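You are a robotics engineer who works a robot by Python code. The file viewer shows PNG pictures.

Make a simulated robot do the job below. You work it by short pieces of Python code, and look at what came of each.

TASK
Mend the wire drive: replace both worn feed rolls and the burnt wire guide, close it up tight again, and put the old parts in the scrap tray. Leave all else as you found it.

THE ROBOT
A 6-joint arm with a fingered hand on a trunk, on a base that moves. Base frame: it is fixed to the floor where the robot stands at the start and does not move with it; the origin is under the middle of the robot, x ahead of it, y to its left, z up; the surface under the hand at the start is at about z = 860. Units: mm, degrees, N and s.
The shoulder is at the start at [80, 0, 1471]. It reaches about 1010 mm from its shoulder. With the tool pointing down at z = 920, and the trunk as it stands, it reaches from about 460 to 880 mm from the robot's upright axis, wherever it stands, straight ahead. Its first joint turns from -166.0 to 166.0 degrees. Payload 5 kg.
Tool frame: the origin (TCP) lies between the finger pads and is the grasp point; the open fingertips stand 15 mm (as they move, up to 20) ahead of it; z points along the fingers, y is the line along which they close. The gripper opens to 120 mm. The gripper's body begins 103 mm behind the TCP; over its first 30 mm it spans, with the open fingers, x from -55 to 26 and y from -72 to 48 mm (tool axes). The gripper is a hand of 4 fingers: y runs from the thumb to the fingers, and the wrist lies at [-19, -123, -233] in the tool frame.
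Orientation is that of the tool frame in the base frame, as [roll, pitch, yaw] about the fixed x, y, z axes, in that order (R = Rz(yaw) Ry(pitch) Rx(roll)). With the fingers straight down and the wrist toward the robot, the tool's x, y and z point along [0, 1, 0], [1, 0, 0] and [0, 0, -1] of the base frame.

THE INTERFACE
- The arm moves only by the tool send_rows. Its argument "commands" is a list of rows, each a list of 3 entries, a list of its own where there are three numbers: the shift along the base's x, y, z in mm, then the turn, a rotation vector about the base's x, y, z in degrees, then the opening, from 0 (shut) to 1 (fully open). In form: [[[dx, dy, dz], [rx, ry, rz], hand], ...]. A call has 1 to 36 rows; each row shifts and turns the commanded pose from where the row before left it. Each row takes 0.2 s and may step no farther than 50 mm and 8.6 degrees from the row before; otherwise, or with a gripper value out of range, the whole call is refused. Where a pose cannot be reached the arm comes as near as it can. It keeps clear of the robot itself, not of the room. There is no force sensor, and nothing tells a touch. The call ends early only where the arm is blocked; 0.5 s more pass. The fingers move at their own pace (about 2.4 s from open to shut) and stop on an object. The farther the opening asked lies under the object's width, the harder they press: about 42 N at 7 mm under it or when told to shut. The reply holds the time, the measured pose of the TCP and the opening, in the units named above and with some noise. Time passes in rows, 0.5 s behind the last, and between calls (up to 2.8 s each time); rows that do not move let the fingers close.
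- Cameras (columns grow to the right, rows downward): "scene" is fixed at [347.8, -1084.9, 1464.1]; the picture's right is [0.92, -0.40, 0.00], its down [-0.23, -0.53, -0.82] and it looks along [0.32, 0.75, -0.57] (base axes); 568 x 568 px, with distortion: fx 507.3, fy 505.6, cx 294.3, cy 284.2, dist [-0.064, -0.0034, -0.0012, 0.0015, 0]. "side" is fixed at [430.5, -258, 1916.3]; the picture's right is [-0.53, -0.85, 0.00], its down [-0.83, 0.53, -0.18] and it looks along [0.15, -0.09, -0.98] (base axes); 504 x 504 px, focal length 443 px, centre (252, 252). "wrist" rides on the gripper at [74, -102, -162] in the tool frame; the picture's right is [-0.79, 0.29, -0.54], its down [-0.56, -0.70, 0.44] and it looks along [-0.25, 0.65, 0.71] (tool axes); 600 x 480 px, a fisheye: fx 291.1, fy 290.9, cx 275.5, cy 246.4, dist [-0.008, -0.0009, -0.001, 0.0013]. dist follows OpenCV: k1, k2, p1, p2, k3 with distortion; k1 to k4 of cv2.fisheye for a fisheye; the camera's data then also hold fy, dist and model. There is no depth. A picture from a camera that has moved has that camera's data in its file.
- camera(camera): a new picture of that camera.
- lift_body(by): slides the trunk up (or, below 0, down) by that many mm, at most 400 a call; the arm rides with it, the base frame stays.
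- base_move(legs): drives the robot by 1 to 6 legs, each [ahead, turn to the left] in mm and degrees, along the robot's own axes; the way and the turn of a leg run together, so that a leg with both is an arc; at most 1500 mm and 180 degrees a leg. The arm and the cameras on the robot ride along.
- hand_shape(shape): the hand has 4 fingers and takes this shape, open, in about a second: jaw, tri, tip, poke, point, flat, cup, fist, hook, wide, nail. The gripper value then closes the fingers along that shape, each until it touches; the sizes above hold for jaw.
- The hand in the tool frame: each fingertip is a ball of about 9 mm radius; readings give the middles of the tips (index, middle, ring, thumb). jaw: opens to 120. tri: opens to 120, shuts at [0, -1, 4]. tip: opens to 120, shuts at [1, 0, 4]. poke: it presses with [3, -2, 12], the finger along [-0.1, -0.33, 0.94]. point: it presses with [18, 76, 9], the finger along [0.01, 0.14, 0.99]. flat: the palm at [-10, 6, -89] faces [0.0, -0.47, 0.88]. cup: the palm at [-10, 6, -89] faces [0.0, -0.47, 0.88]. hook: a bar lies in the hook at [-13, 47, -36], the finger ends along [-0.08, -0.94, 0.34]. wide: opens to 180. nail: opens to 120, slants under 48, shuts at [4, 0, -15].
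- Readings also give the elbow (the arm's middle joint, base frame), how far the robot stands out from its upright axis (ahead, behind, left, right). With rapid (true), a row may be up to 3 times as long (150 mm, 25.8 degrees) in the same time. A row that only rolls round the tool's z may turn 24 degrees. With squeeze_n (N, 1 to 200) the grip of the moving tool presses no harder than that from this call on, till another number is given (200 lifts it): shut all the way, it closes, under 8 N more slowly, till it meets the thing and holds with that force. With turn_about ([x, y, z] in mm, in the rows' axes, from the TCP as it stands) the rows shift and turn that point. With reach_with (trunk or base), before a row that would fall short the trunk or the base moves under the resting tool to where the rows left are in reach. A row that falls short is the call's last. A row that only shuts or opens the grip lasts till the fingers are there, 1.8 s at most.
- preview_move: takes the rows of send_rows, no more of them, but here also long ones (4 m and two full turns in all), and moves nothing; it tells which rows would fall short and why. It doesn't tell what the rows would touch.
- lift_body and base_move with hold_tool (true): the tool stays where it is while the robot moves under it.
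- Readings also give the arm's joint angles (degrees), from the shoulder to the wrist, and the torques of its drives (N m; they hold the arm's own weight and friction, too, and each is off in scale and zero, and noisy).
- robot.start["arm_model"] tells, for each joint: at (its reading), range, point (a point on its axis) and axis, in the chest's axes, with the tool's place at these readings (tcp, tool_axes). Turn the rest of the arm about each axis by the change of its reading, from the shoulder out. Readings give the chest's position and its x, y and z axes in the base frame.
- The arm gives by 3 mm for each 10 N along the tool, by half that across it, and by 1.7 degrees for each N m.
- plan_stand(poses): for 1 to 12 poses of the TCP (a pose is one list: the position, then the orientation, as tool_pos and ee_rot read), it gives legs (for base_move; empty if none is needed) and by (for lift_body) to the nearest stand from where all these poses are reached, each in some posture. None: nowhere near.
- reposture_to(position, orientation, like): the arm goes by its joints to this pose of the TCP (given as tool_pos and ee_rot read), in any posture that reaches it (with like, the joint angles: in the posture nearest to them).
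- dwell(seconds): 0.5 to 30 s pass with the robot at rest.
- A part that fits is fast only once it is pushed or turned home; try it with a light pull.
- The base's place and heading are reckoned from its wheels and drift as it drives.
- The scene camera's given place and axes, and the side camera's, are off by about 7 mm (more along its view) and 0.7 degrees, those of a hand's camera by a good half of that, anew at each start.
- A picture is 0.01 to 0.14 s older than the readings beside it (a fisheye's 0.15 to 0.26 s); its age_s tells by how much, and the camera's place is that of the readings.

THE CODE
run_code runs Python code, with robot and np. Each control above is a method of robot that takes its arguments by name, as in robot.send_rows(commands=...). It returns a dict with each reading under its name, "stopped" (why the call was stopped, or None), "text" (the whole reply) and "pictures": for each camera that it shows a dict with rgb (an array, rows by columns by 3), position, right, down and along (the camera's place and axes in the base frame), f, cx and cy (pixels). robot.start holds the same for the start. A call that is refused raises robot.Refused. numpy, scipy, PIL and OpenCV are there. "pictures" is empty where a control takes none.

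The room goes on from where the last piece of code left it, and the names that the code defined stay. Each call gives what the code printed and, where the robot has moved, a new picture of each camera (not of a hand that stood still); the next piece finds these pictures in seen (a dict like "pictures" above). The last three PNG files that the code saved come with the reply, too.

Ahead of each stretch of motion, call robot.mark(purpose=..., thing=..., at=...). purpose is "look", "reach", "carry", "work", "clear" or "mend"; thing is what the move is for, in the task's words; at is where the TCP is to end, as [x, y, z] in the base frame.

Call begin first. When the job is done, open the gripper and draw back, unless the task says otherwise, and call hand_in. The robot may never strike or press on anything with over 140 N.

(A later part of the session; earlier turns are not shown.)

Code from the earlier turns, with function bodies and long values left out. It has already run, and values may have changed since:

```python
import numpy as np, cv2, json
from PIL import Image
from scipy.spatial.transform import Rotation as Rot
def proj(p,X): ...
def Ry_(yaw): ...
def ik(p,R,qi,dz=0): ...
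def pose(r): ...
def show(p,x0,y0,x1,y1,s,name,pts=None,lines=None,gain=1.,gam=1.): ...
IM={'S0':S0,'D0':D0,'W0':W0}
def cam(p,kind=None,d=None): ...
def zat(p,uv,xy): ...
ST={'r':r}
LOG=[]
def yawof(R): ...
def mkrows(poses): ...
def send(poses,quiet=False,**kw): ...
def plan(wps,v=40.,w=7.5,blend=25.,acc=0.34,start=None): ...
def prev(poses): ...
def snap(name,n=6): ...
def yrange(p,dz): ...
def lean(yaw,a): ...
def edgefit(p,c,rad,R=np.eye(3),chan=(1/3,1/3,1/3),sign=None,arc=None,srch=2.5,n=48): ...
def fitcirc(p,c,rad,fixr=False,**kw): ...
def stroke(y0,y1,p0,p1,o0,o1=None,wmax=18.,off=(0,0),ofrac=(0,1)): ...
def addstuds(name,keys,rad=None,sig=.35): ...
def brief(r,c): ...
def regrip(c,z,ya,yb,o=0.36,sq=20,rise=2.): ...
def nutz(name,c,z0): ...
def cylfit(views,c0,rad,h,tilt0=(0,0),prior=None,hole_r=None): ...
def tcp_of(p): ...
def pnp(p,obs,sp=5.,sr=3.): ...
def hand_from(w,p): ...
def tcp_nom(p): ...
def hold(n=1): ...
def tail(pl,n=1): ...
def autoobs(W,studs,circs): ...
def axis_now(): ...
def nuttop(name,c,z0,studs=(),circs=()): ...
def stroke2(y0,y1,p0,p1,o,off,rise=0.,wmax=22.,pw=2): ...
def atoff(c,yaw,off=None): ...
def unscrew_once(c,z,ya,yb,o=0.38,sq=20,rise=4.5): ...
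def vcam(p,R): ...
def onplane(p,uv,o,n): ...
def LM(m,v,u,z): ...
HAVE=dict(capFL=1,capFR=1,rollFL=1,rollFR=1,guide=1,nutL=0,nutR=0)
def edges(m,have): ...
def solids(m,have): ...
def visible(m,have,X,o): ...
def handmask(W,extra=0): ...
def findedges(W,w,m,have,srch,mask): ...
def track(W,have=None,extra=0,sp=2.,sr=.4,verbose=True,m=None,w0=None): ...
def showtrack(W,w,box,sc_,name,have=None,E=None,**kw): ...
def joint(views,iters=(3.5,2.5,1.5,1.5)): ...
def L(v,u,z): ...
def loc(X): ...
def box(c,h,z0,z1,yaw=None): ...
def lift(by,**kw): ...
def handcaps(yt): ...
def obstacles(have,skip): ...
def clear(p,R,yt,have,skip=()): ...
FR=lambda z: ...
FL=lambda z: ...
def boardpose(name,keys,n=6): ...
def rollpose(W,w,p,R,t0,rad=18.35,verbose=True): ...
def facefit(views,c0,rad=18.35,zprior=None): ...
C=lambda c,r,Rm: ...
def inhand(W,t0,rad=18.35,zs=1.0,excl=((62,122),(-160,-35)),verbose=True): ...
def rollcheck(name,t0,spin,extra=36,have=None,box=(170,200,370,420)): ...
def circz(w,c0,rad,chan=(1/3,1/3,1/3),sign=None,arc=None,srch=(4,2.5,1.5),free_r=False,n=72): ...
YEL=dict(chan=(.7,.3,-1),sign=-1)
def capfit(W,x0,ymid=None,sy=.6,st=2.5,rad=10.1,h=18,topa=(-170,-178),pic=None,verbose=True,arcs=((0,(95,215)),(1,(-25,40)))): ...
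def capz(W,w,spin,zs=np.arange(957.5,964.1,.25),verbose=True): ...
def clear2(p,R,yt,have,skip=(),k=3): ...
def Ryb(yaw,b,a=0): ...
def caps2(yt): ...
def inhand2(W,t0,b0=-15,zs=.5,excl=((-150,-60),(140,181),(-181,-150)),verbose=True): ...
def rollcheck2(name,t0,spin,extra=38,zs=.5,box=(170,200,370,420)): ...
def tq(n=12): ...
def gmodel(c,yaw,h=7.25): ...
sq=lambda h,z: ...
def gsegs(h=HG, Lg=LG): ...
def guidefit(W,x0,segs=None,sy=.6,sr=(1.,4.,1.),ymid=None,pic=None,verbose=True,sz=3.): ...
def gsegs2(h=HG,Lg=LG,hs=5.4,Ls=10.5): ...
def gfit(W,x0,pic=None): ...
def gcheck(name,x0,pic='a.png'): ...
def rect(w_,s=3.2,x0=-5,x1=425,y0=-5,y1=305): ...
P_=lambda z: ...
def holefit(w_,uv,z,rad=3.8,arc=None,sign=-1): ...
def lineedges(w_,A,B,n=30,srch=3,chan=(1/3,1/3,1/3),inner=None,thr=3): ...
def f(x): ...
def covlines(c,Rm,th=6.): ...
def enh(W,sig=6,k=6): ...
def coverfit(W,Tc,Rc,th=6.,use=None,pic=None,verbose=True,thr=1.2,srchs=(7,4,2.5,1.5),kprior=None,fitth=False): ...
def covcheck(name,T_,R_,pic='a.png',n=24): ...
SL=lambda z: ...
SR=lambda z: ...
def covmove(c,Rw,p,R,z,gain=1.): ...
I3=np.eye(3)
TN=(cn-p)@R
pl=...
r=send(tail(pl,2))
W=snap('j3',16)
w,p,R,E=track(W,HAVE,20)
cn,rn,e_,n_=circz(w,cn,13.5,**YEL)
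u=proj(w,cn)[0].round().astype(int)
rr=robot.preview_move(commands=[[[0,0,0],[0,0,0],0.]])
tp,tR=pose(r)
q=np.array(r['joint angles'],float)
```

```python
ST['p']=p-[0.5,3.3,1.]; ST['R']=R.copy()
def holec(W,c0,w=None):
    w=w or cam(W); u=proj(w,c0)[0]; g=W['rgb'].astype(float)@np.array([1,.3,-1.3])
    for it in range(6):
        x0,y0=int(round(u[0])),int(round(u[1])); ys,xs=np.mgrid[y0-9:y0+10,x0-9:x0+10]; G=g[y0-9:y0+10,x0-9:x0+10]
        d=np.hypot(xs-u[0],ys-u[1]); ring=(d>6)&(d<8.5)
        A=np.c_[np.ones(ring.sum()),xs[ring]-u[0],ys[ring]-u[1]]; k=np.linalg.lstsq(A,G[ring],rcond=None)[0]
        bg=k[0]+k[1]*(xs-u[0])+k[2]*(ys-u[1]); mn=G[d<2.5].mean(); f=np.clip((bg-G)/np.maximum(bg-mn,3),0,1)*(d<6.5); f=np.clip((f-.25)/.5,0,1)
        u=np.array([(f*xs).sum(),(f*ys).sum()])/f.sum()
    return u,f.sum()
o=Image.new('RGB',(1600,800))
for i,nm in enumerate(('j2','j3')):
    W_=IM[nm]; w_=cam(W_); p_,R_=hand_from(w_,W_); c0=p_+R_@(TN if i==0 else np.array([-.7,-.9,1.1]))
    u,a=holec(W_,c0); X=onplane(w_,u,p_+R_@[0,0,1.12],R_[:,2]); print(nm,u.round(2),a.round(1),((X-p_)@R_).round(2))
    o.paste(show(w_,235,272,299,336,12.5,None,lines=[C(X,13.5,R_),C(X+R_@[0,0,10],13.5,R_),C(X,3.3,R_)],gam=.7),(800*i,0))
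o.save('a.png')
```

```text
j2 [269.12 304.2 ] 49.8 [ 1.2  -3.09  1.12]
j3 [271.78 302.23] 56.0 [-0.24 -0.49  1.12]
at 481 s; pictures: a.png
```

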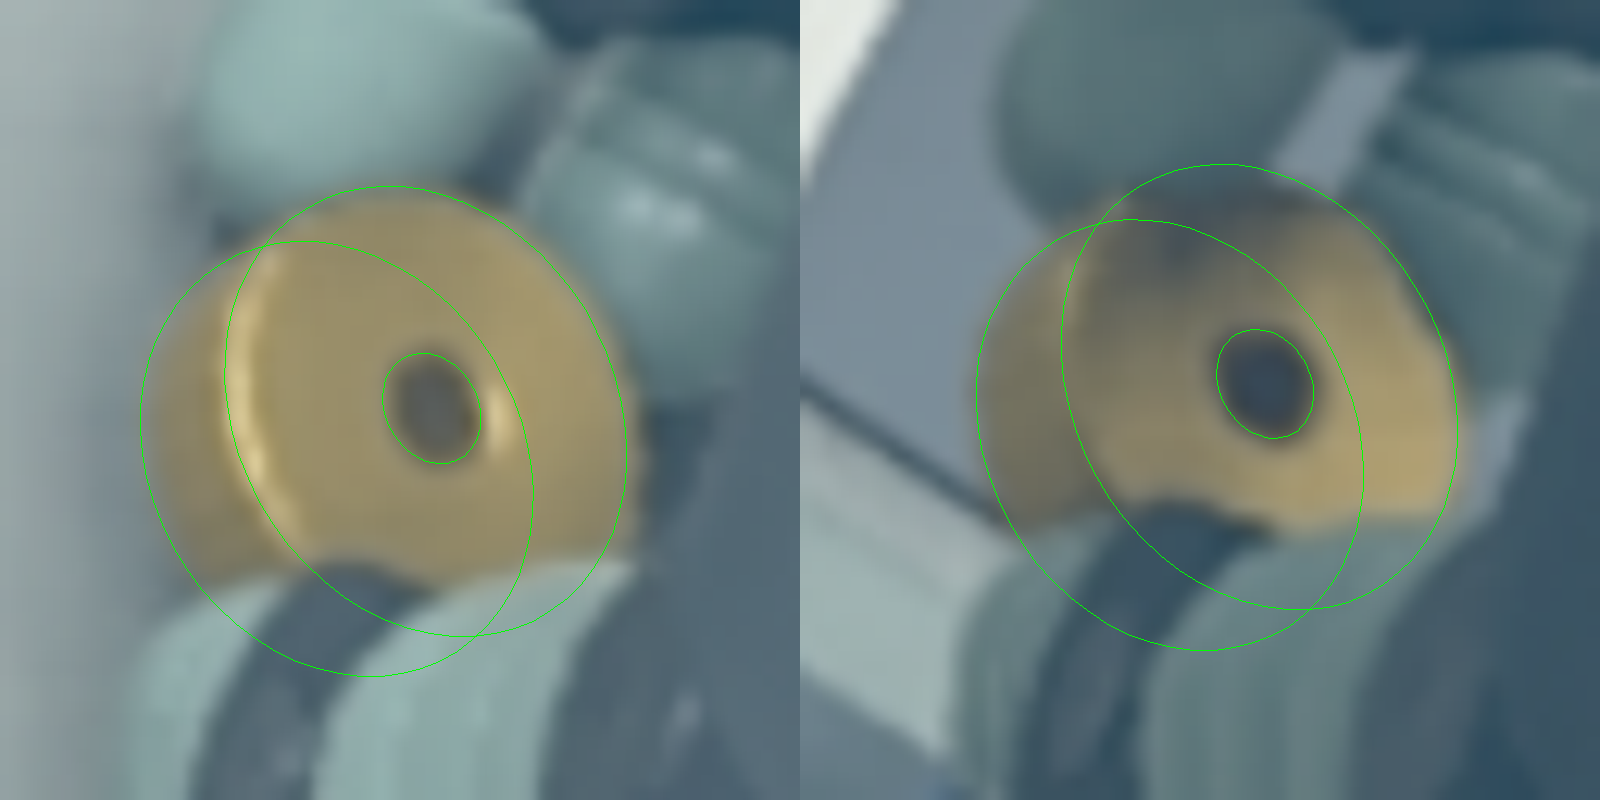

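```python
TN=np.array([-.24,-.5,1.1]); OFS=np.array([.5,3.3,1.])
Rg=Ry_(79.); g=SL(994.5)-Rg@TN-OFS; p0=ST['p'].copy()
pl=plan([(p0+[-3,-.5,-14],77.6,0.),(g+[0,0,6],78.6,0.),(g,79.,0.,8)],v=16,blend=8)
print(len(pl)); rr=prev(pl)
if 'every row' in rr['text']:
    r=send(tail(pl,2))
    def nutcheck(name,S_,TN,n=16,pic='a.png'):
        W=snap(name,n); w,p,R,E=track(W,HAVE,20)
        u,a=holec(W,p+R@TN,w); X=onplane(w,u,p+R@[0,0,TN[2]],R[:,2]); Tn=(X-p)@R
        print('   nut in tool',Tn.round(2),'area',a.round(1),'top',X.round(2),'top-stud',(X-S_(X[2])).round(2),'on axis z',zat(w,u,S_(985)),'tcp-cmd',(p-ST['p']).round(2),'tilt',np.degrees(Rot.from_matrix(R@ST['R'].T).as_rotvec()).round(2))
        uu=u.round().astype(int)
        if pic: show(w,uu[0]-45,uu[1]-32,uu[0]+30,uu[1]+43,11,pic,lines=[C(X,13.5,R),C(X+R@[0,0,10],13.5,R),C(X,3.3,R),C(S_(977.3),3,I3),C(S_(963.7),7,I3)],gam=.7)
        return Tn,w,p,R,X
    Tn,w,p,R,X=nutcheck('j4',SL,TN)
```

```text
6
every row is in reach
fingertips at the last pose, as now bent (base frame): [[543.0, -112.0, 990.0], [566.0, -115.0, 991.0], [584.0, -140.0, 1073.0], [547.0, -148.0, 992.0]]
t 482.2 pos [ 552.6 -127.8  995.4] yaw 78.7 err [-0.4  4.6  0.8] [ 0.1 -0.  -0.3] w 17.0 stop None trunk 30.0
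   tips [[11.2, 14.3, 4.3], [-10.8, 15.7, 3.4], [-33.1, -5.3, -77.8], [-0.5, -20.9, 3.5]] q [28.4, 23.0, 0.0, 83.1, 38.8, -113.1, -93.6] tq [-0.16, 22.85, -1.31, 9.81, 1.44, -0.3, -0.02]
   track n 144 med 0.27 tcp [ 553.84 -128.44  995.1 ] yaw 78.74 nom [ 553.7 -129.   995.6]
   nut in tool [ 0.05 -1.04  1.1 ] area 58.2 top [ 553.59 -129.45  993.99] top-stud [-0.02  0.2   0.  ] on axis z [ 553.5 -129.5  994.2] tcp-cmd [0.88 3.97 0.5 ] tilt [ 0.23  0.07 -0.26]
at 482 s; pictures: scene, wrist, side, a.png
```

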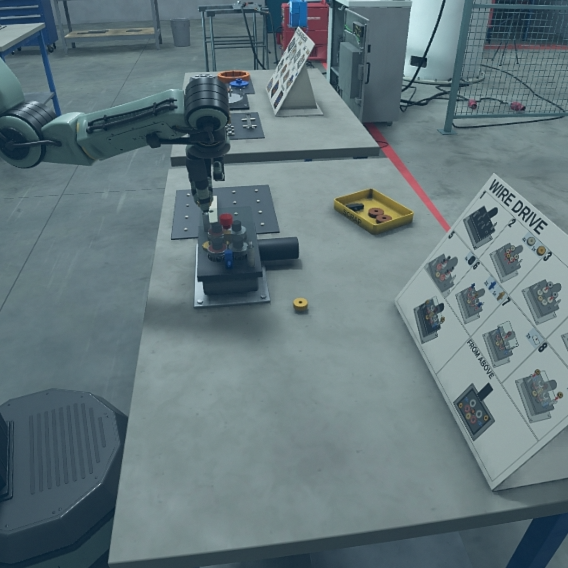

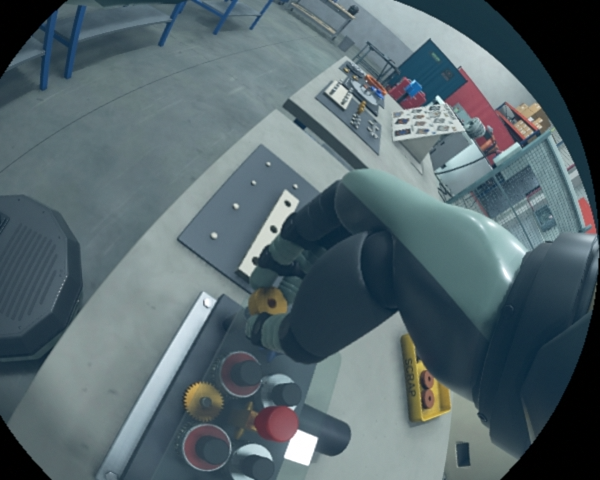

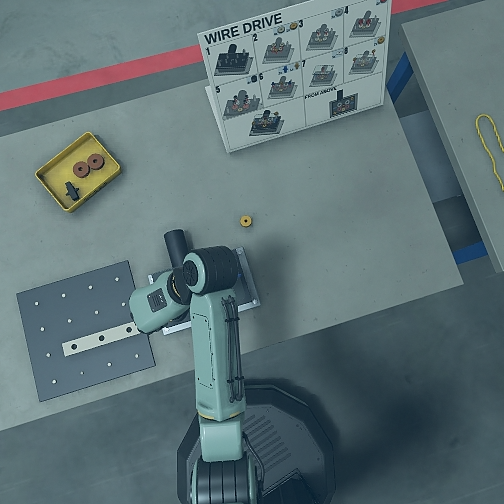

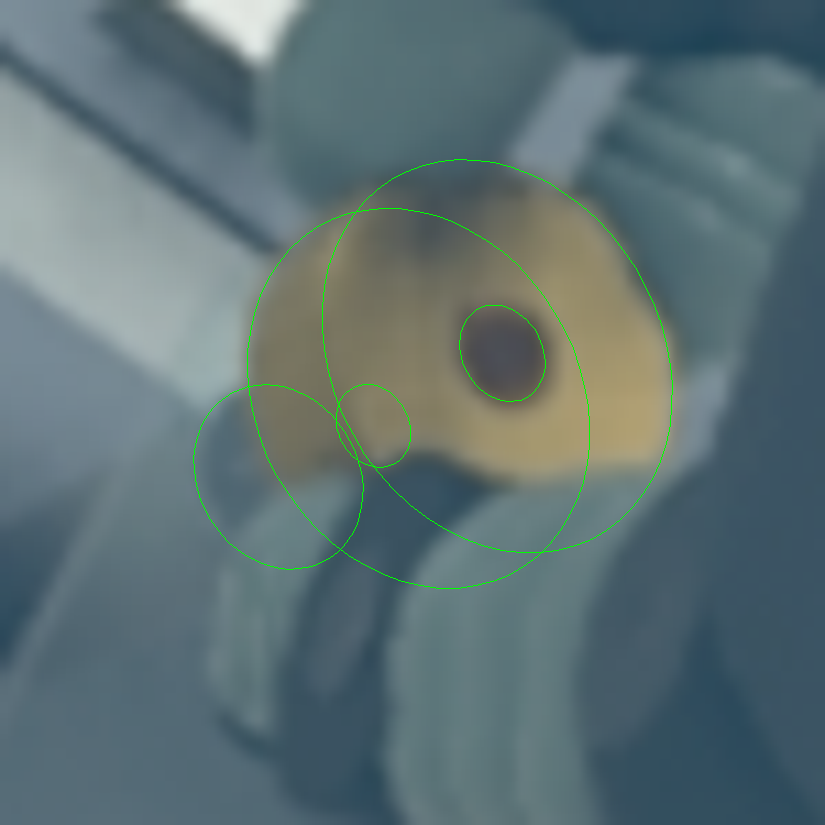

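```python
p0=ST['p'].copy(); R0=ST['R']
pl=[(p0+[0,-.15,-dz],R0,0.) for dz in(1.5,3.2,4.6,5.5,5.5,5.5)]
r=send(pl)
Tn,w,p,R,X=nutcheck('j5',SL,Tn)
```

```text
t 483.5 pos [ 553.8 -128.3  989.3] yaw 78.7 err [0.8 4.3 0.2] [ 0.1 -0.  -0.3] w 17.0 stop None trunk 30.0
   tips [[11.2, 14.3, 4.3], [-10.8, 15.7, 3.4], [-33.1, -5.3, -77.8], [-0.5, -20.9, 3.5]] q [28.5, 22.8, 0.0, 82.5, 38.6, -112.5, -94.2] tq [0.53, 22.37, -1.49, 8.88, 1.19, -0.31, -0.07]
   track n 141 med 0.2 tcp [ 553.06 -128.84  989.93] yaw 78.7 nom [ 552.6 -128.   991.2]
   nut in tool [ 0.09 -0.84  1.1 ] area 61.2 top [ 552.81 -129.64  988.82] top-stud [-0.79  0.    0.  ] on axis z [ 553.2 -129.3  988.1] tcp-cmd [0.1  3.72 0.83] tilt [ 0.17  0.05 -0.3 ]
at 484 s; pictures: scene, wrist, side, a.png
```

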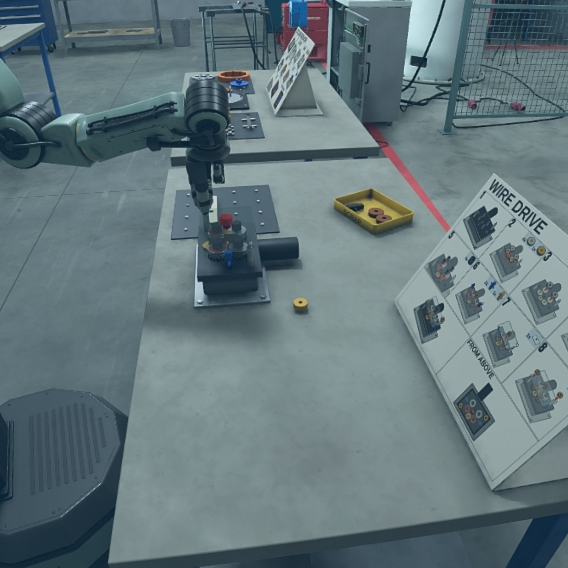

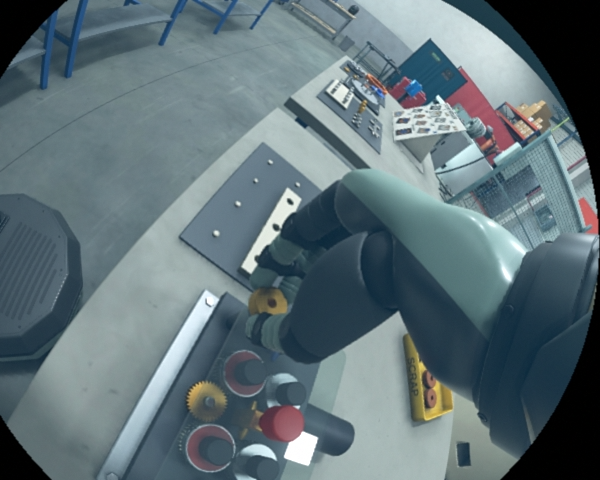

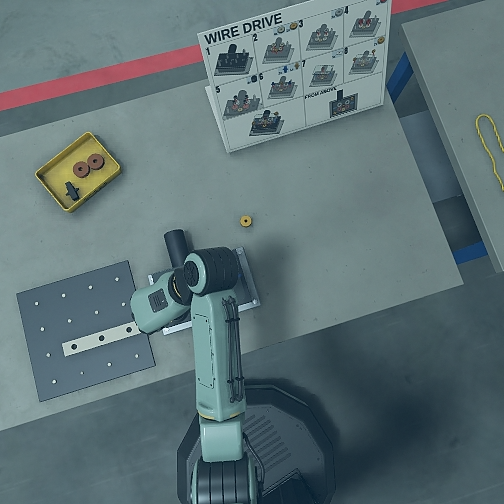

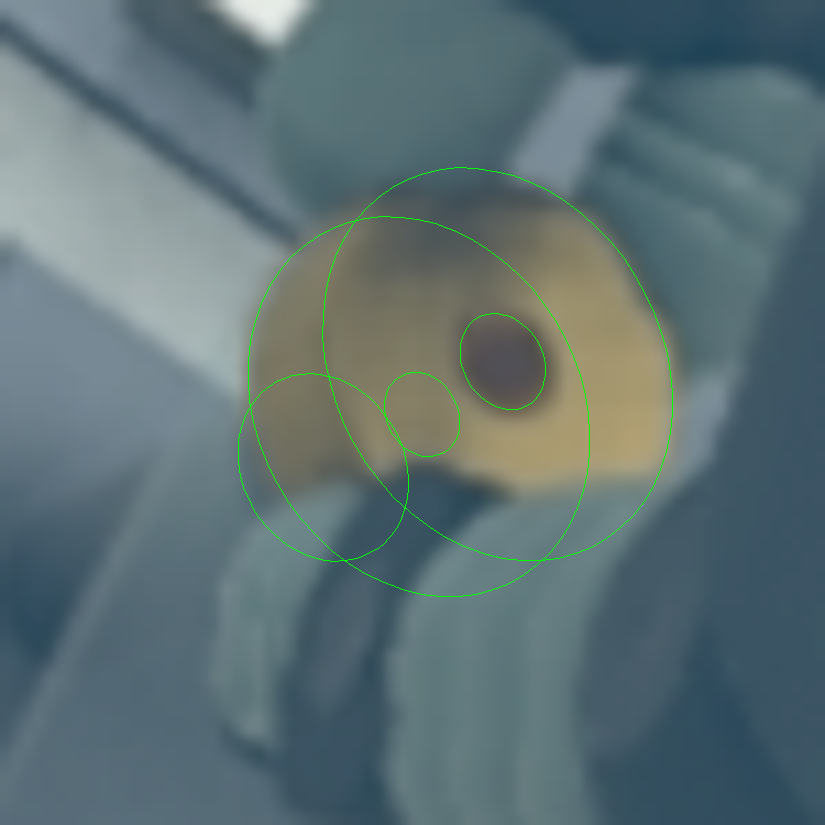

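```python
robot.mark(purpose='work',thing='left cover nut',at=[553.6,-129.6,988])
OFN=(0.,-0.9)
a0=ST['p']+ST['R']@np.array([OFN[0],OFN[1],0.]); a1=np.r_[SL(985)[:2]-[.5,3.6],a0[2]-1.5]; print(a0,a1)
pl=[(atoff(a1,79.,OFN),Ry_(79.),0.)]
s=stroke2(79.,-96.,a1,a1,0.,OFN,-.75,18,1)
pl=tail(pl+s,2); print(len(pl)); rr=prev(pl)
if 'every row' in rr['text']:
    r=send(pl)
    Tn,w,p,R,X=nutcheck('j6',SL,Tn)
```

```text
[ 552.79298724 -133.44521509  989.1       ] [ 553.10490136 -133.24835837  987.6       ]
15
every row is in reach
fingertips at the last pose, as now bent (base frame): [[563.0, -146.0, 982.0], [540.0, -145.0, 983.0], [520.0, -122.0, 1065.0], [554.0, -110.0, 984.0]]
t 487.0 pos [ 552.9 -130.4  989.4] yaw -96.2 err [-0.1  3.7  2.5] [-0.4 -0.4 -0.2] w 15.4 stop None trunk 30.0
   tips [[11.3, 13.5, 5.1], [-12.6, 15.2, 4.0], [-33.1, -5.3, -77.8], [-0.5, -20.9, 3.5]] q [0.6, 13.5, 0.0, 96.0, -39.6, -108.5, 82.4] tq [2.16, 18.85, -1.38, 8.92, -2.41, 0.15, 0.03]
   track n 173 med 0.21 tcp [ 553.65 -131.44  989.02] yaw -96.23 nom [ 553.8 -131.1  988.7]
   nut in tool [ 0.55 -2.78  1.1 ] area 31.3 top [ 554.51 -128.74  987.9 ] top-stud [0.9  0.91 0.  ] on axis z [ 553.7 -129.7  986.2] tcp-cmd [0.64 2.71 2.17] tilt [-0.62 -0.44 -0.23]
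at 487 s; pictures: scene, wrist, side, a.png
```

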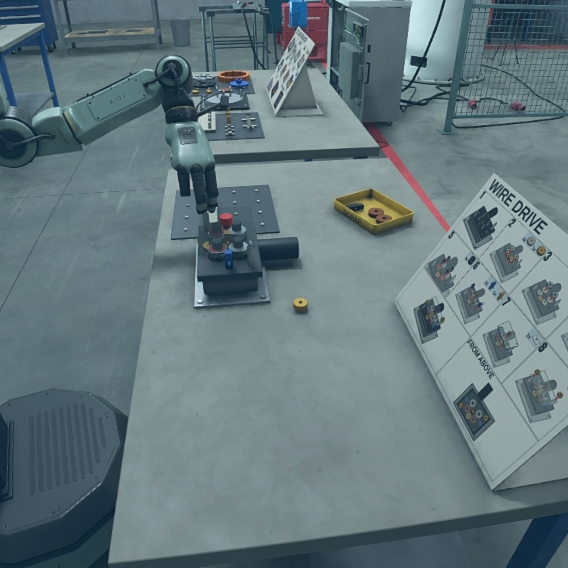

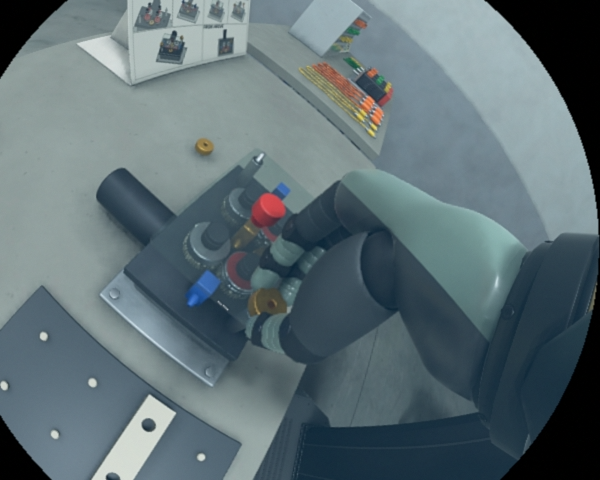

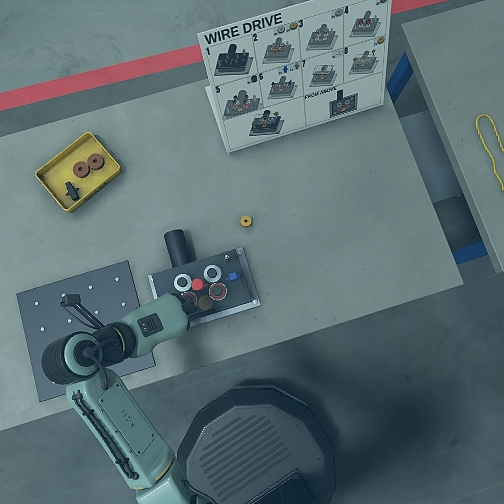

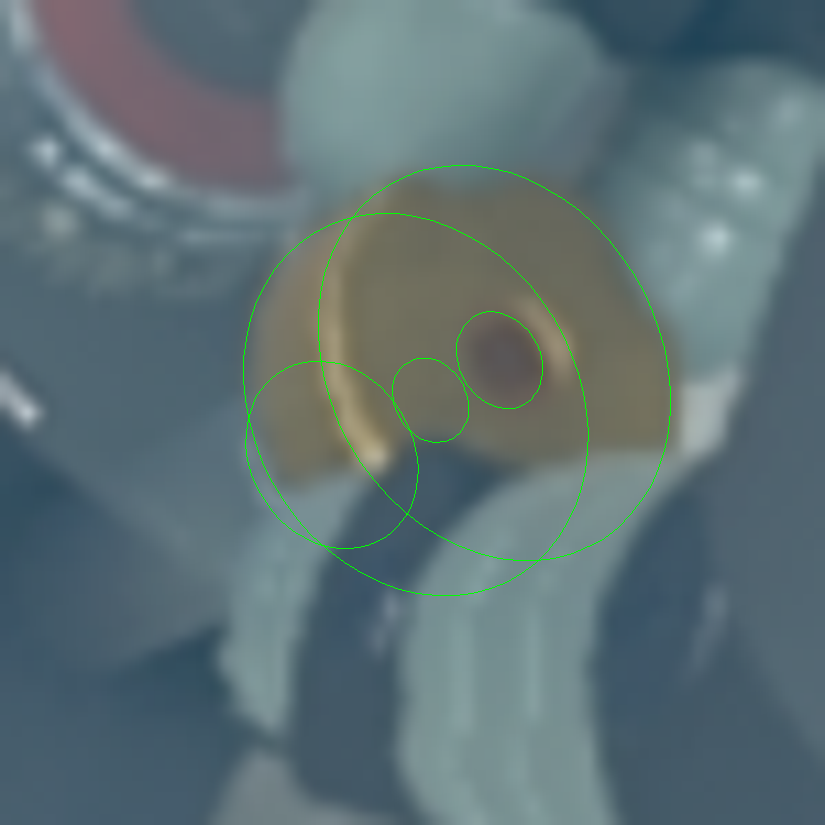

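```python
for i,r_ in enumerate(LOG[:7]):
    print(i,r_['clock'],r_['tool_pos'],round(r_['ee_rot'][2]-90,1),r_['grip_width'],r_['fingertips'][0],r_['fingertips'][1],r_['fingertips'][3],r_['joint torques'][-1])
OFN2=(0.2,-1.8)
def screw_once(cxy,z,ya,yb,sq=22,o=.33,off=None,drop=None,wmax=20,go=True):
    off=off or OFN2; drop=(ya-yb)/360*1.5 if drop is None else drop
    a0=ST['p']+ST['R']@np.array([off[0],off[1],0.]); g=np.array([cxy[0],cxy[1],z])
    pl=[(ST['p'],ST['R'],o)]+stroke2(yawof(ST['R']),ya,a0,g,o,off,0.,23)
    pl+=[(pl[-1][0],pl[-1][1],0.)]
    pl+=tail(stroke2(ya,yb,g,g,0.,off,-drop,wmax,1),2)
    rr=robot.preview_move(commands=mkrows(pl)); assert 'every row' in rr['text'],rr['text']
    if go: return send(pl,squeeze_n=sq)
CL=SL(985)[:2]-[.5,3.3]
r=screw_once(CL,987.0,79.,-96.)
Tn,w,p,R,X=nutcheck('j7',SL,Tn)
```

```text
0 6.0 [556.2, -127.1, 1027.9] -92.2 70.9 [10.9, 61.5, 6.4] [-12.0, 34.4, 5.4] [-0.4, -37.2, 3.7] -0.1
1 8.6 [554.2, -130.1, 984.5] -95.0 43.2 [10.7, 30.1, 4.6] [-11.8, 30.2, 4.8] [-0.1, -32.1, 4.0] -0.1
2 10.3 [554.8, -132.9, 985.2] -95.0 17.9 [12.1, 11.9, 6.5] [-12.0, 16.3, 3.8] [-0.1, -27.4, 4.1] -0.31
3 13.6 [550.9, -129.1, 985.3] 78.1 9.4 [17.3, 5.9, 3.9] [-9.2, 18.4, 5.2] [-9.5, -16.8, 0.6] -0.35
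4 17.8 [554.6, -131.8, 985.4] -94.8 42.8 [10.9, 31.3, 5.2] [-10.6, 30.9, 4.8] [-0.4, -31.9, 3.5] -0.24
5 20.1 [553.0, -133.3, 985.0] -95.0 12.8 [10.7, 9.1, 5.1] [-10.8, 10.7, 5.2] [0.3, -25.6, 4.7] -0.3
6 23.2 [553.8, -124.5, 986.0] 78.1 12.2 [10.8, 11.2, 5.1] [-12.4, 10.5, 5.3] [0.0, -22.5, 3.7] -0.38
t 495.5 pos [ 552.7 -129.3  986. ] yaw -96.0 err [-0.   5.4 -0.3] [-0.6 -0.5 -0. ] w 16.1 stop None trunk 30.0
   tips [[12.6, 15.4, 4.1], [-12.3, 13.5, 3.9], [-33.3, -6.8, -78.6], [-0.5, -20.9, 3.5]] q [0.5, 13.1, 0.0, 96.0, -39.6, -108.0, 82.5] tq [1.78, 17.88, -1.67, 8.7, -2.11, 0.19, -0.12]
   track n 167 med 0.21 tcp [ 553.17 -130.98  986.96] yaw -95.84 nom [ 552.9 -131.3  987.1]
   nut in tool [ 0.81 -0.4   1.1 ] area 49.2 top [ 554.03 -130.68  985.87] top-stud [ 0.42 -1.03  0.  ] on axis z [ 554.4 -130.3  986.5] tcp-cmd [0.45 3.73 0.69] tilt [-0.61 -0.68  0.16]
at 496 s; pictures: scene, wrist, side, a.png
```

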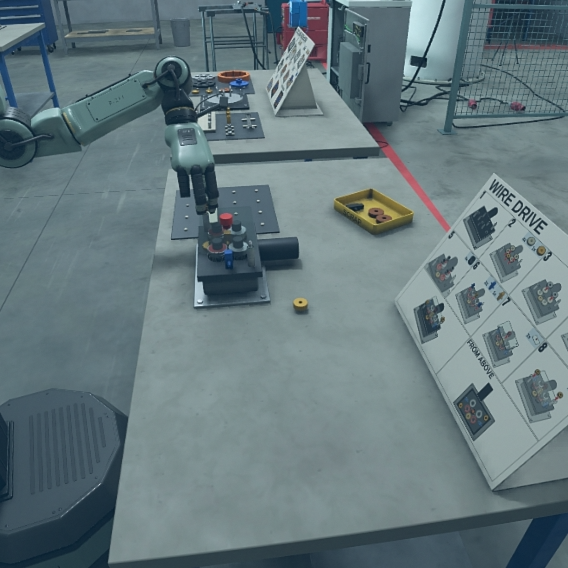

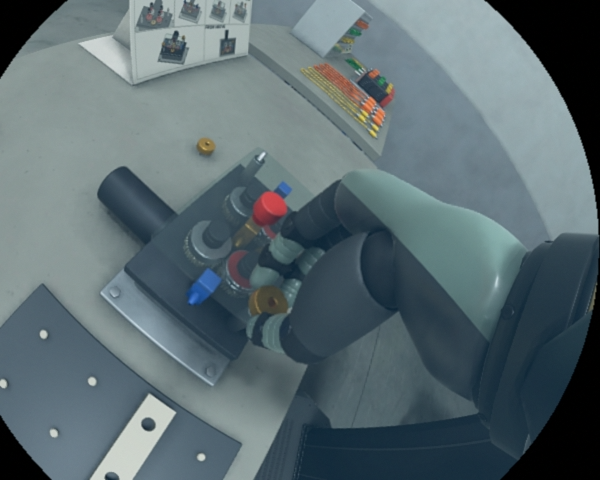

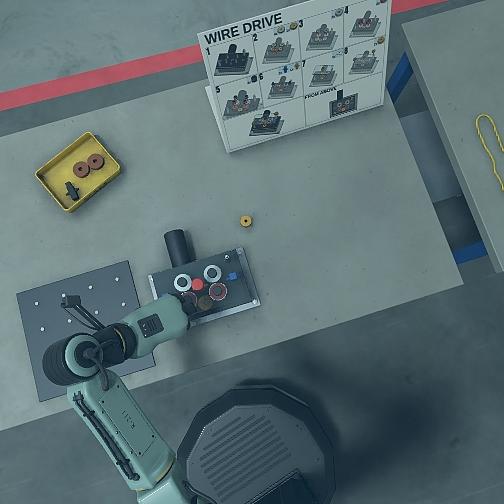

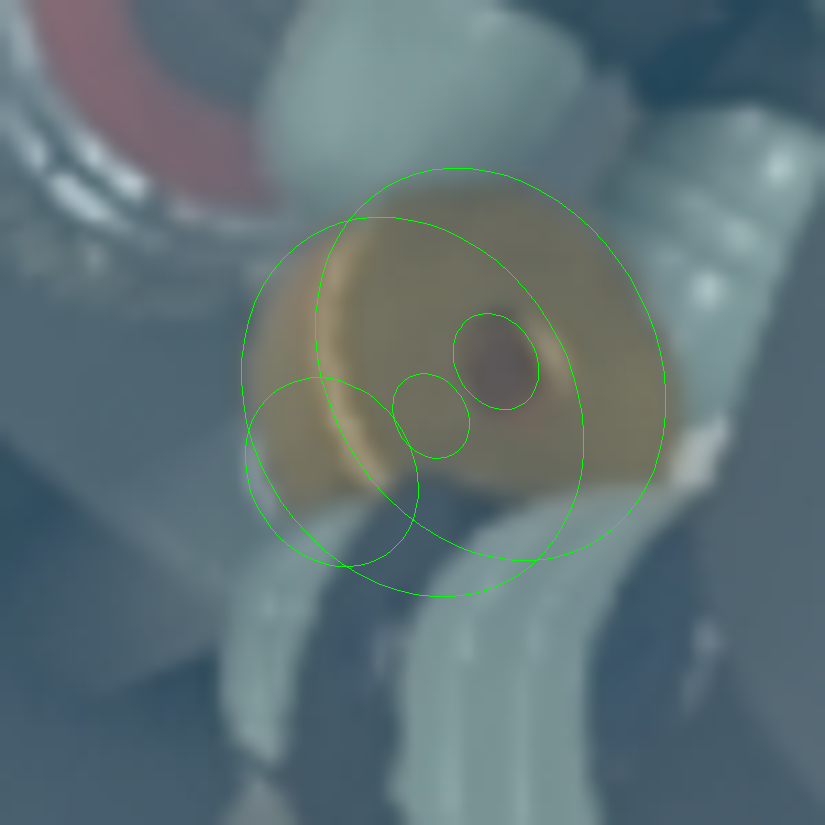

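```python
def rimz(W,S_,z0=986.,w=None,rr_=12.8,arc=(8,55),verbose=True):
    if w is None: w,_,_,_=track(W,HAVE,20,verbose=False)
    g=cv2.GaussianBlur(W['rgb'].astype(np.float32)@np.array([1,.5,-.7],np.float32),(0,0),.6)
    p_,R_=hand_from(w,W); c0=S_(z0); v=(w['position']-c0); a0=np.arctan2(v[1],v[0])
    zs=np.arange(z0-5,z0+5.01,.1); best=None
    angs=a0+np.radians(np.linspace(arc[0],arc[1],20)); prof=[]
    for z in zs:
        U=proj(w,np.c_[c0[0]+rr_*np.cos(angs),c0[1]+rr_*np.sin(angs),np.full(len(angs),z)]).astype(np.float32)
        prof.append(cv2.remap(g,U[None,:,0],U[None,:,1],cv2.INTER_CUBIC)[0].mean())
    prof=np.array(prof); k=np.argmax(prof); m=np.abs(zs-zs[k])<1.5; ww=np.clip(prof[m]-(prof[k]-.4*(prof[k]-np.median(prof))),0,None)
    z=(ww@zs[m])/ww.sum()
    if verbose: print('   rim z',round(z,2),'contrast',round(prof[k]-np.median(prof),1),'yaw',round(yawof(R_),1),'tcp',p_.round(1))
    return z,w,angs
o=Image.new('RGB',(1500,1000))
nms=['W1','W2','W3','W4','j6','j7']
for i,nm in enumerate(nms):
    W_=IM[nm]
    if 'tips' not in W_: W_['tips']=IM['j7']['tips']
    try:
        z,w_,angs=rimz(W_,SL,arc=(-15,35))
        c0=SL(z)
        o.paste(show(w_,235,272,299,336,7.8,None,lines=[np.c_[c0[0]+12.8*np.cos(angs),c0[1]+12.8*np.sin(angs),np.full(len(angs),z)],C(c0,3.3,I3)],gam=.7),(500*(i%3),500*(i//3)))
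    except Exception as e: print(nm,repr(e))
o.save('a.png')
```

```text
rim z 982.69 contrast 44.2 yaw -92.0 tcp [ 557.5 -129.2 1026.9]
   rim z 983.48 contrast 11.7 yaw -94.9 tcp [ 555.2 -133.8  985.4]
   rim z 985.96 contrast 6.3 yaw 78.1 tcp [ 550.7 -129.4  984. ]
   rim z 990.62 contrast 17.4 yaw 75.6 tcp [ 554.2 -125.7  985.4]
   rim z 986.43 contrast 22.5 yaw -96.2 tcp [ 553.6 -131.4  989. ]
   rim z 985.99 contrast 17.3 yaw -95.8 tcp [ 553.2 -131.   987. ]
at 496 s; pictures: a.png
```

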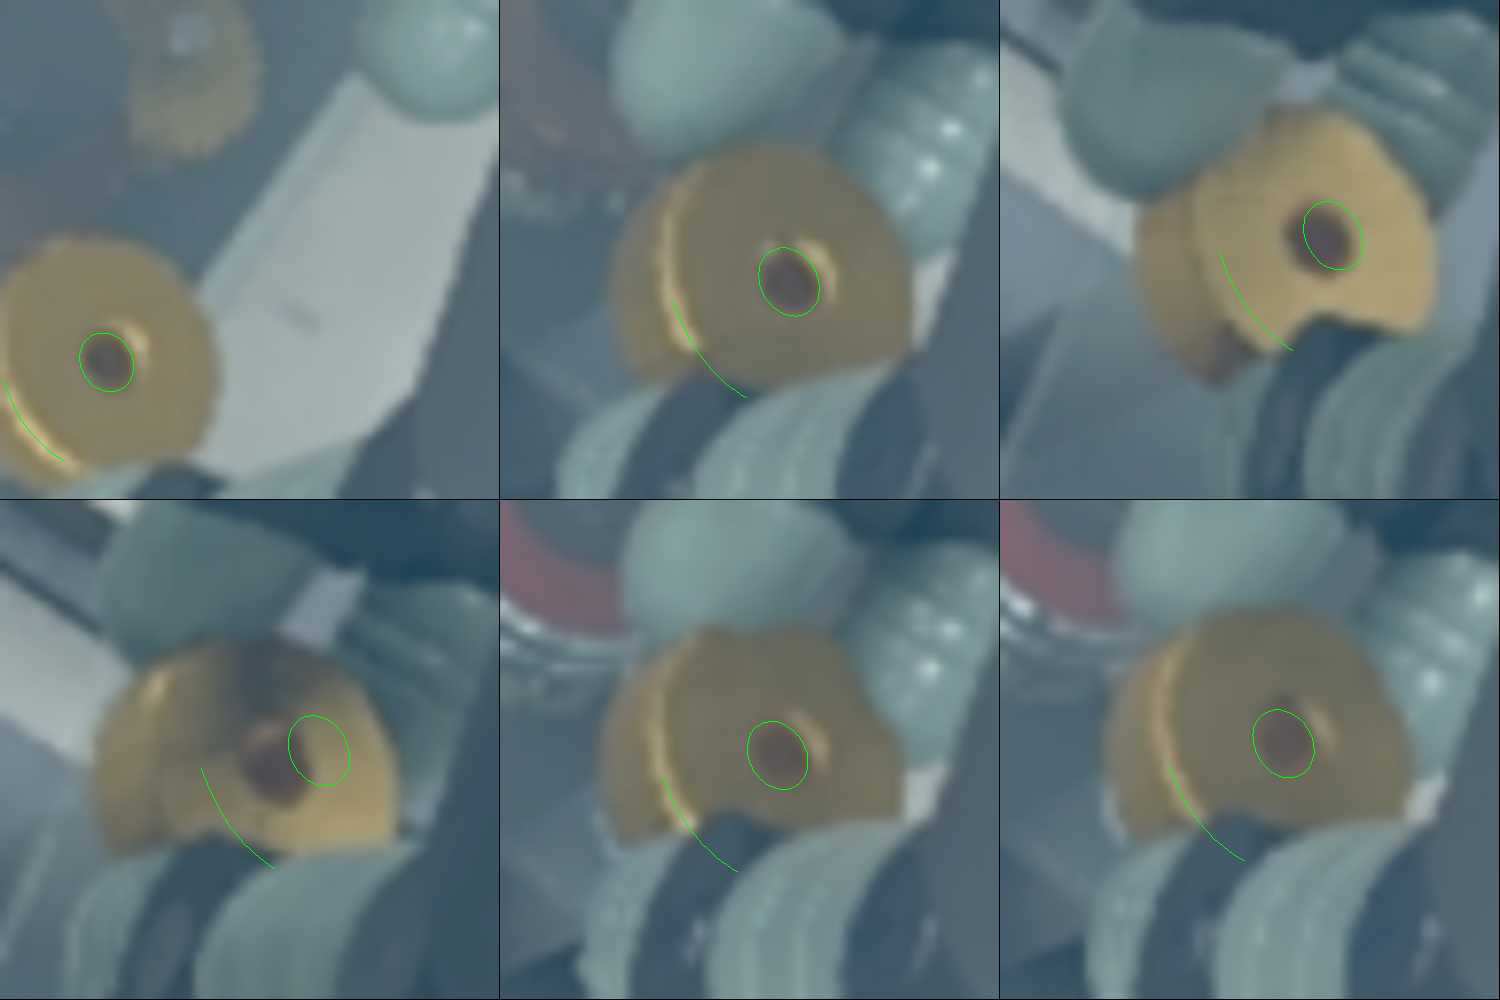

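```python
for nm in ['W1','W2','j6','j7']:
    print(nm); rimz(IM[nm],SL,arc=(-60,-8))
```

```text
W1
   rim z 982.61 contrast 14.6 yaw -92.0 tcp [ 557.5 -129.2 1026.9]
W2
   rim z 983.1 contrast 31.5 yaw -94.9 tcp [ 555.2 -133.8  985.4]
j6
   rim z 986.13 contrast 22.8 yaw -96.2 tcp [ 553.6 -131.4  989. ]
j7
   rim z 985.58 contrast 20.8 yaw -95.8 tcp [ 553.2 -131.   987. ]
at 496 s; pictures: none, as the robot has not moved
```

```python
def after(name,S_,arc=(-60,-8),z0=985.):
    W=snap(name,16); w,p,R,E=track(W,HAVE,20,verbose=False); z,_,_=rimz(W,S_,z0,w=w,arc=arc)
    print('   tcp-cmd',(p-ST['p']).round(2),'rot err',np.degrees(Rot.from_matrix(R@ST['R'].T).as_rotvec()).round(2),'axis in tool',((S_(z)-p)@R).round(2))
    return z
r=screw_once(CL,986.0,79.,-96.,drop=.6); after('j8',SL)
r=screw_once(CL,985.5,79.,-96.,drop=.6); after('j9',SL)
```

```text
t 503.8 pos [ 551.1 -128.5  985. ] yaw -95.7 err [-1.6  6.2 -0.4] [-0.2 -0.1  0.3] w 19.6 stop None trunk 30.0
   tips [[10.1, 17.2, 4.3], [-11.6, 15.2, 3.2], [-33.5, -4.9, -77.9], [-1.3, -20.1, 2.9]] q [0.6, 13.2, 0.0, 95.7, -39.3, -108.0, 82.2] tq [1.92, 18.35, -1.12, 8.52, -2.21, 0.69, 0.04]
   rim z 985.02 contrast 22.9 yaw -95.7 tcp [ 552.5 -130.5  985.1]
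   tcp-cmd [-0.18  4.17 -0.34] rot err [-0.39 -0.3   0.31] axis in tool [ 0.97 -1.    0.04]
t 512.3 pos [ 552.  -130.1  984. ] yaw -95.8 err [-0.7  4.6 -0.9] [-0.2 -0.7  0.2] w 18.2 stop None trunk 30.0
   tips [[10.8, 14.7, 4.7], [-12.2, 13.6, 3.6], [-33.0, -4.6, -77.7], [-1.6, -21.9, 3.1]] q [0.7, 12.9, 0.0, 96.2, -39.1, -107.6, 82.6] tq [2.75, 20.26, -1.54, 10.14, -3.06, 0.67, 0.08]
   rim z 984.82 contrast 23.6 yaw -95.6 tcp [ 553.3 -131.5  985. ]
   tcp-cmd [0.59 3.24 0.15] rot err [-0.58 -0.87  0.37] axis in tool [ 0.12 -1.85  0.21]
at 512 s; pictures: scene, wrist, side
```

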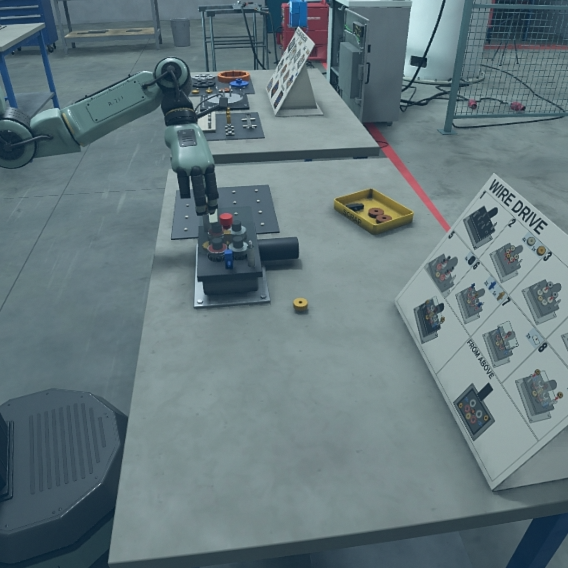

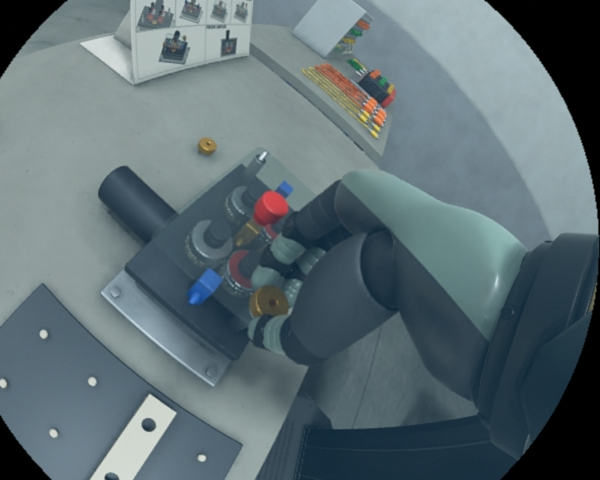

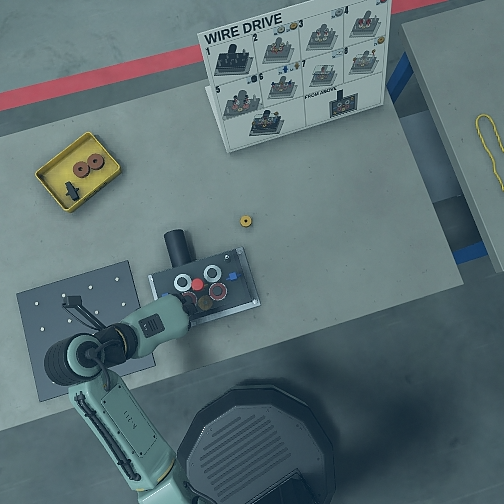

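```python
r=screw_once(CL,985.5,79.,-96.,drop=.5); after('j10',SL)
r=screw_once(CL,985.3,79.,-96.,drop=.5); after('j11',SL)
```

```text
t 521.8 pos [ 558.8 -130.2  983.2] yaw -95.6 err [ 6.1  4.5 -1.8] [-0.  -0.4  0.4] w 9.7 stop None trunk 30.0
   tips [[11.3, 8.8, 3.4], [-13.3, 17.1, 3.1], [-33.8, -4.8, -77.5], [12.8, -5.4, 1.9]] q [0.8, 13.7, 0.0, 95.1, -38.9, -107.5, 82.3] tq [2.46, 11.96, -1.49, 7.89, -2.51, -3.25, -0.6]
   rim z 981.23 contrast 2.5 yaw -95.5 tcp [ 559.6 -132.2  983.7]
   tcp-cmd [ 6.88  2.51 -1.3 ] rot err [-0.03 -0.57  0.47] axis in tool [-6.24 -1.97  2.4 ]
t 530.7 pos [ 558.7 -130.7  983.7] yaw -95.4 err [ 6.   4.  -1.1] [-0.  -0.4  0.6] w 6.8 stop None trunk 30.0
   tips [[10.9, 9.2, 4.3], [-11.9, 17.0, 3.5], [-33.7, -5.3, -78.6], [14.5, -5.6, 1.9]] q [0.8, 13.6, 0.0, 95.3, -39.0, -107.2, 82.1] tq [2.19, 11.29, -1.47, 8.2, -2.28, -3.19, -0.67]
   rim z 981.7 contrast 4.7 yaw -95.2 tcp [ 559.4 -132.6  984.3]
   tcp-cmd [ 6.66  2.07 -0.55] rot err [-0.27 -0.74  0.82] axis in tool [-6.05 -2.48  2.46]
at 531 s; pictures: scene, wrist, side
```

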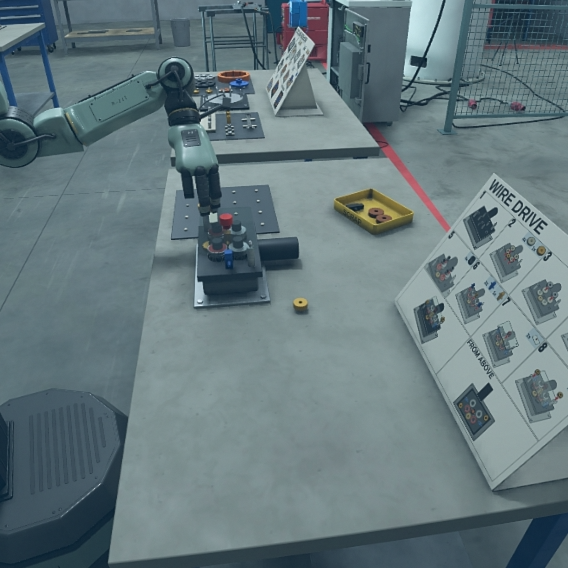

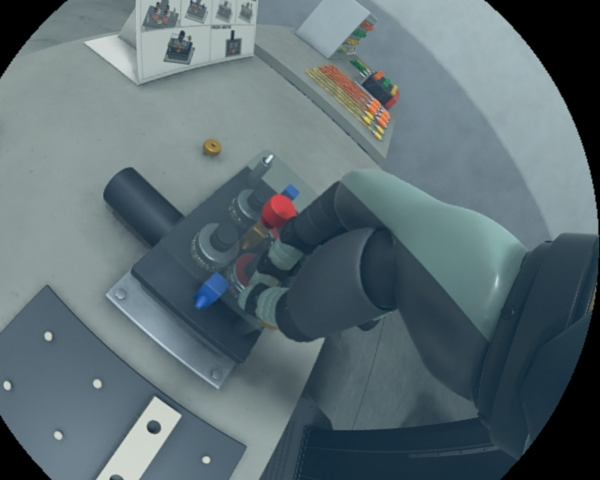

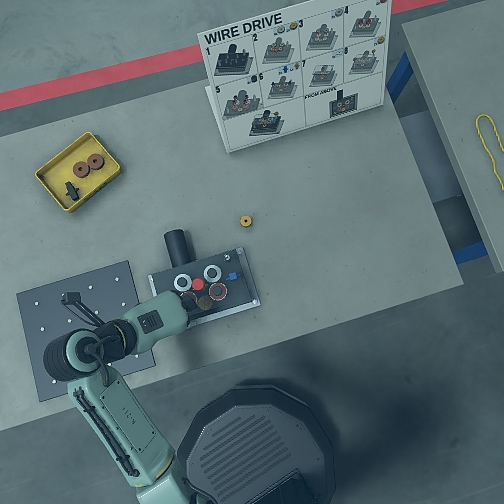

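```python
robot.mark(purpose='mend',thing='left cover nut',at=[553.6,-130.6,985.5])
r=send([(ST['p'],ST['R'],.36)]*3)
z=after('j12',SL)
W=IM['j12']; w,p,R,E=track(W,HAVE,20)
o=Image.new('RGB',(1600,800))
for i,nm in enumerate(('W2','j12')):
    w_,p_,R_,_=track(IM[nm],HAVE,20,verbose=False); u=proj(w_,SL(980))[0]; x0,y0=int(u[0])-32,int(u[1])-32
    o.paste(show(w_,x0,y0,x0+64,y0+64,12.5,None,lines=[C(SL(983),12.8,I3),C(SL(983),3.3,I3),C(SL(973),13.5,I3)],gam=.7),(800*i,0))
o.save('a.png')
```

```text
t 532.2 pos [ 550.7 -133.5  985.1] yaw -95.8 err [-2.   1.2  0.3] [-0.3 -0.2  0.2] w 43.3 stop None trunk 30.0
   tips [[11.3, 31.1, 4.6], [-10.4, 29.5, 4.8], [-31.8, -9.0, -65.1], [0.6, -32.4, 4.3]] q [0.8, 13.3, 0.0, 95.6, -39.4, -107.8, 82.1] tq [-0.61, 17.88, -1.57, 9.51, -1.09, 0.39, -0.05]
   rim z 984.07 contrast 18.3 yaw -95.7 tcp [ 553.3 -133.6  985.2]
   tcp-cmd [0.55 1.09 0.36] rot err [-0.54 -0.34  0.34] axis in tool [-0.06 -4.    1.06]
   track n 166 med 0.21 tcp [ 553.26 -133.62  985.16] yaw -95.66 nom [ 552.8 -135.1  984.2]
at 532 s; pictures: scene, wrist, side, a.png
```

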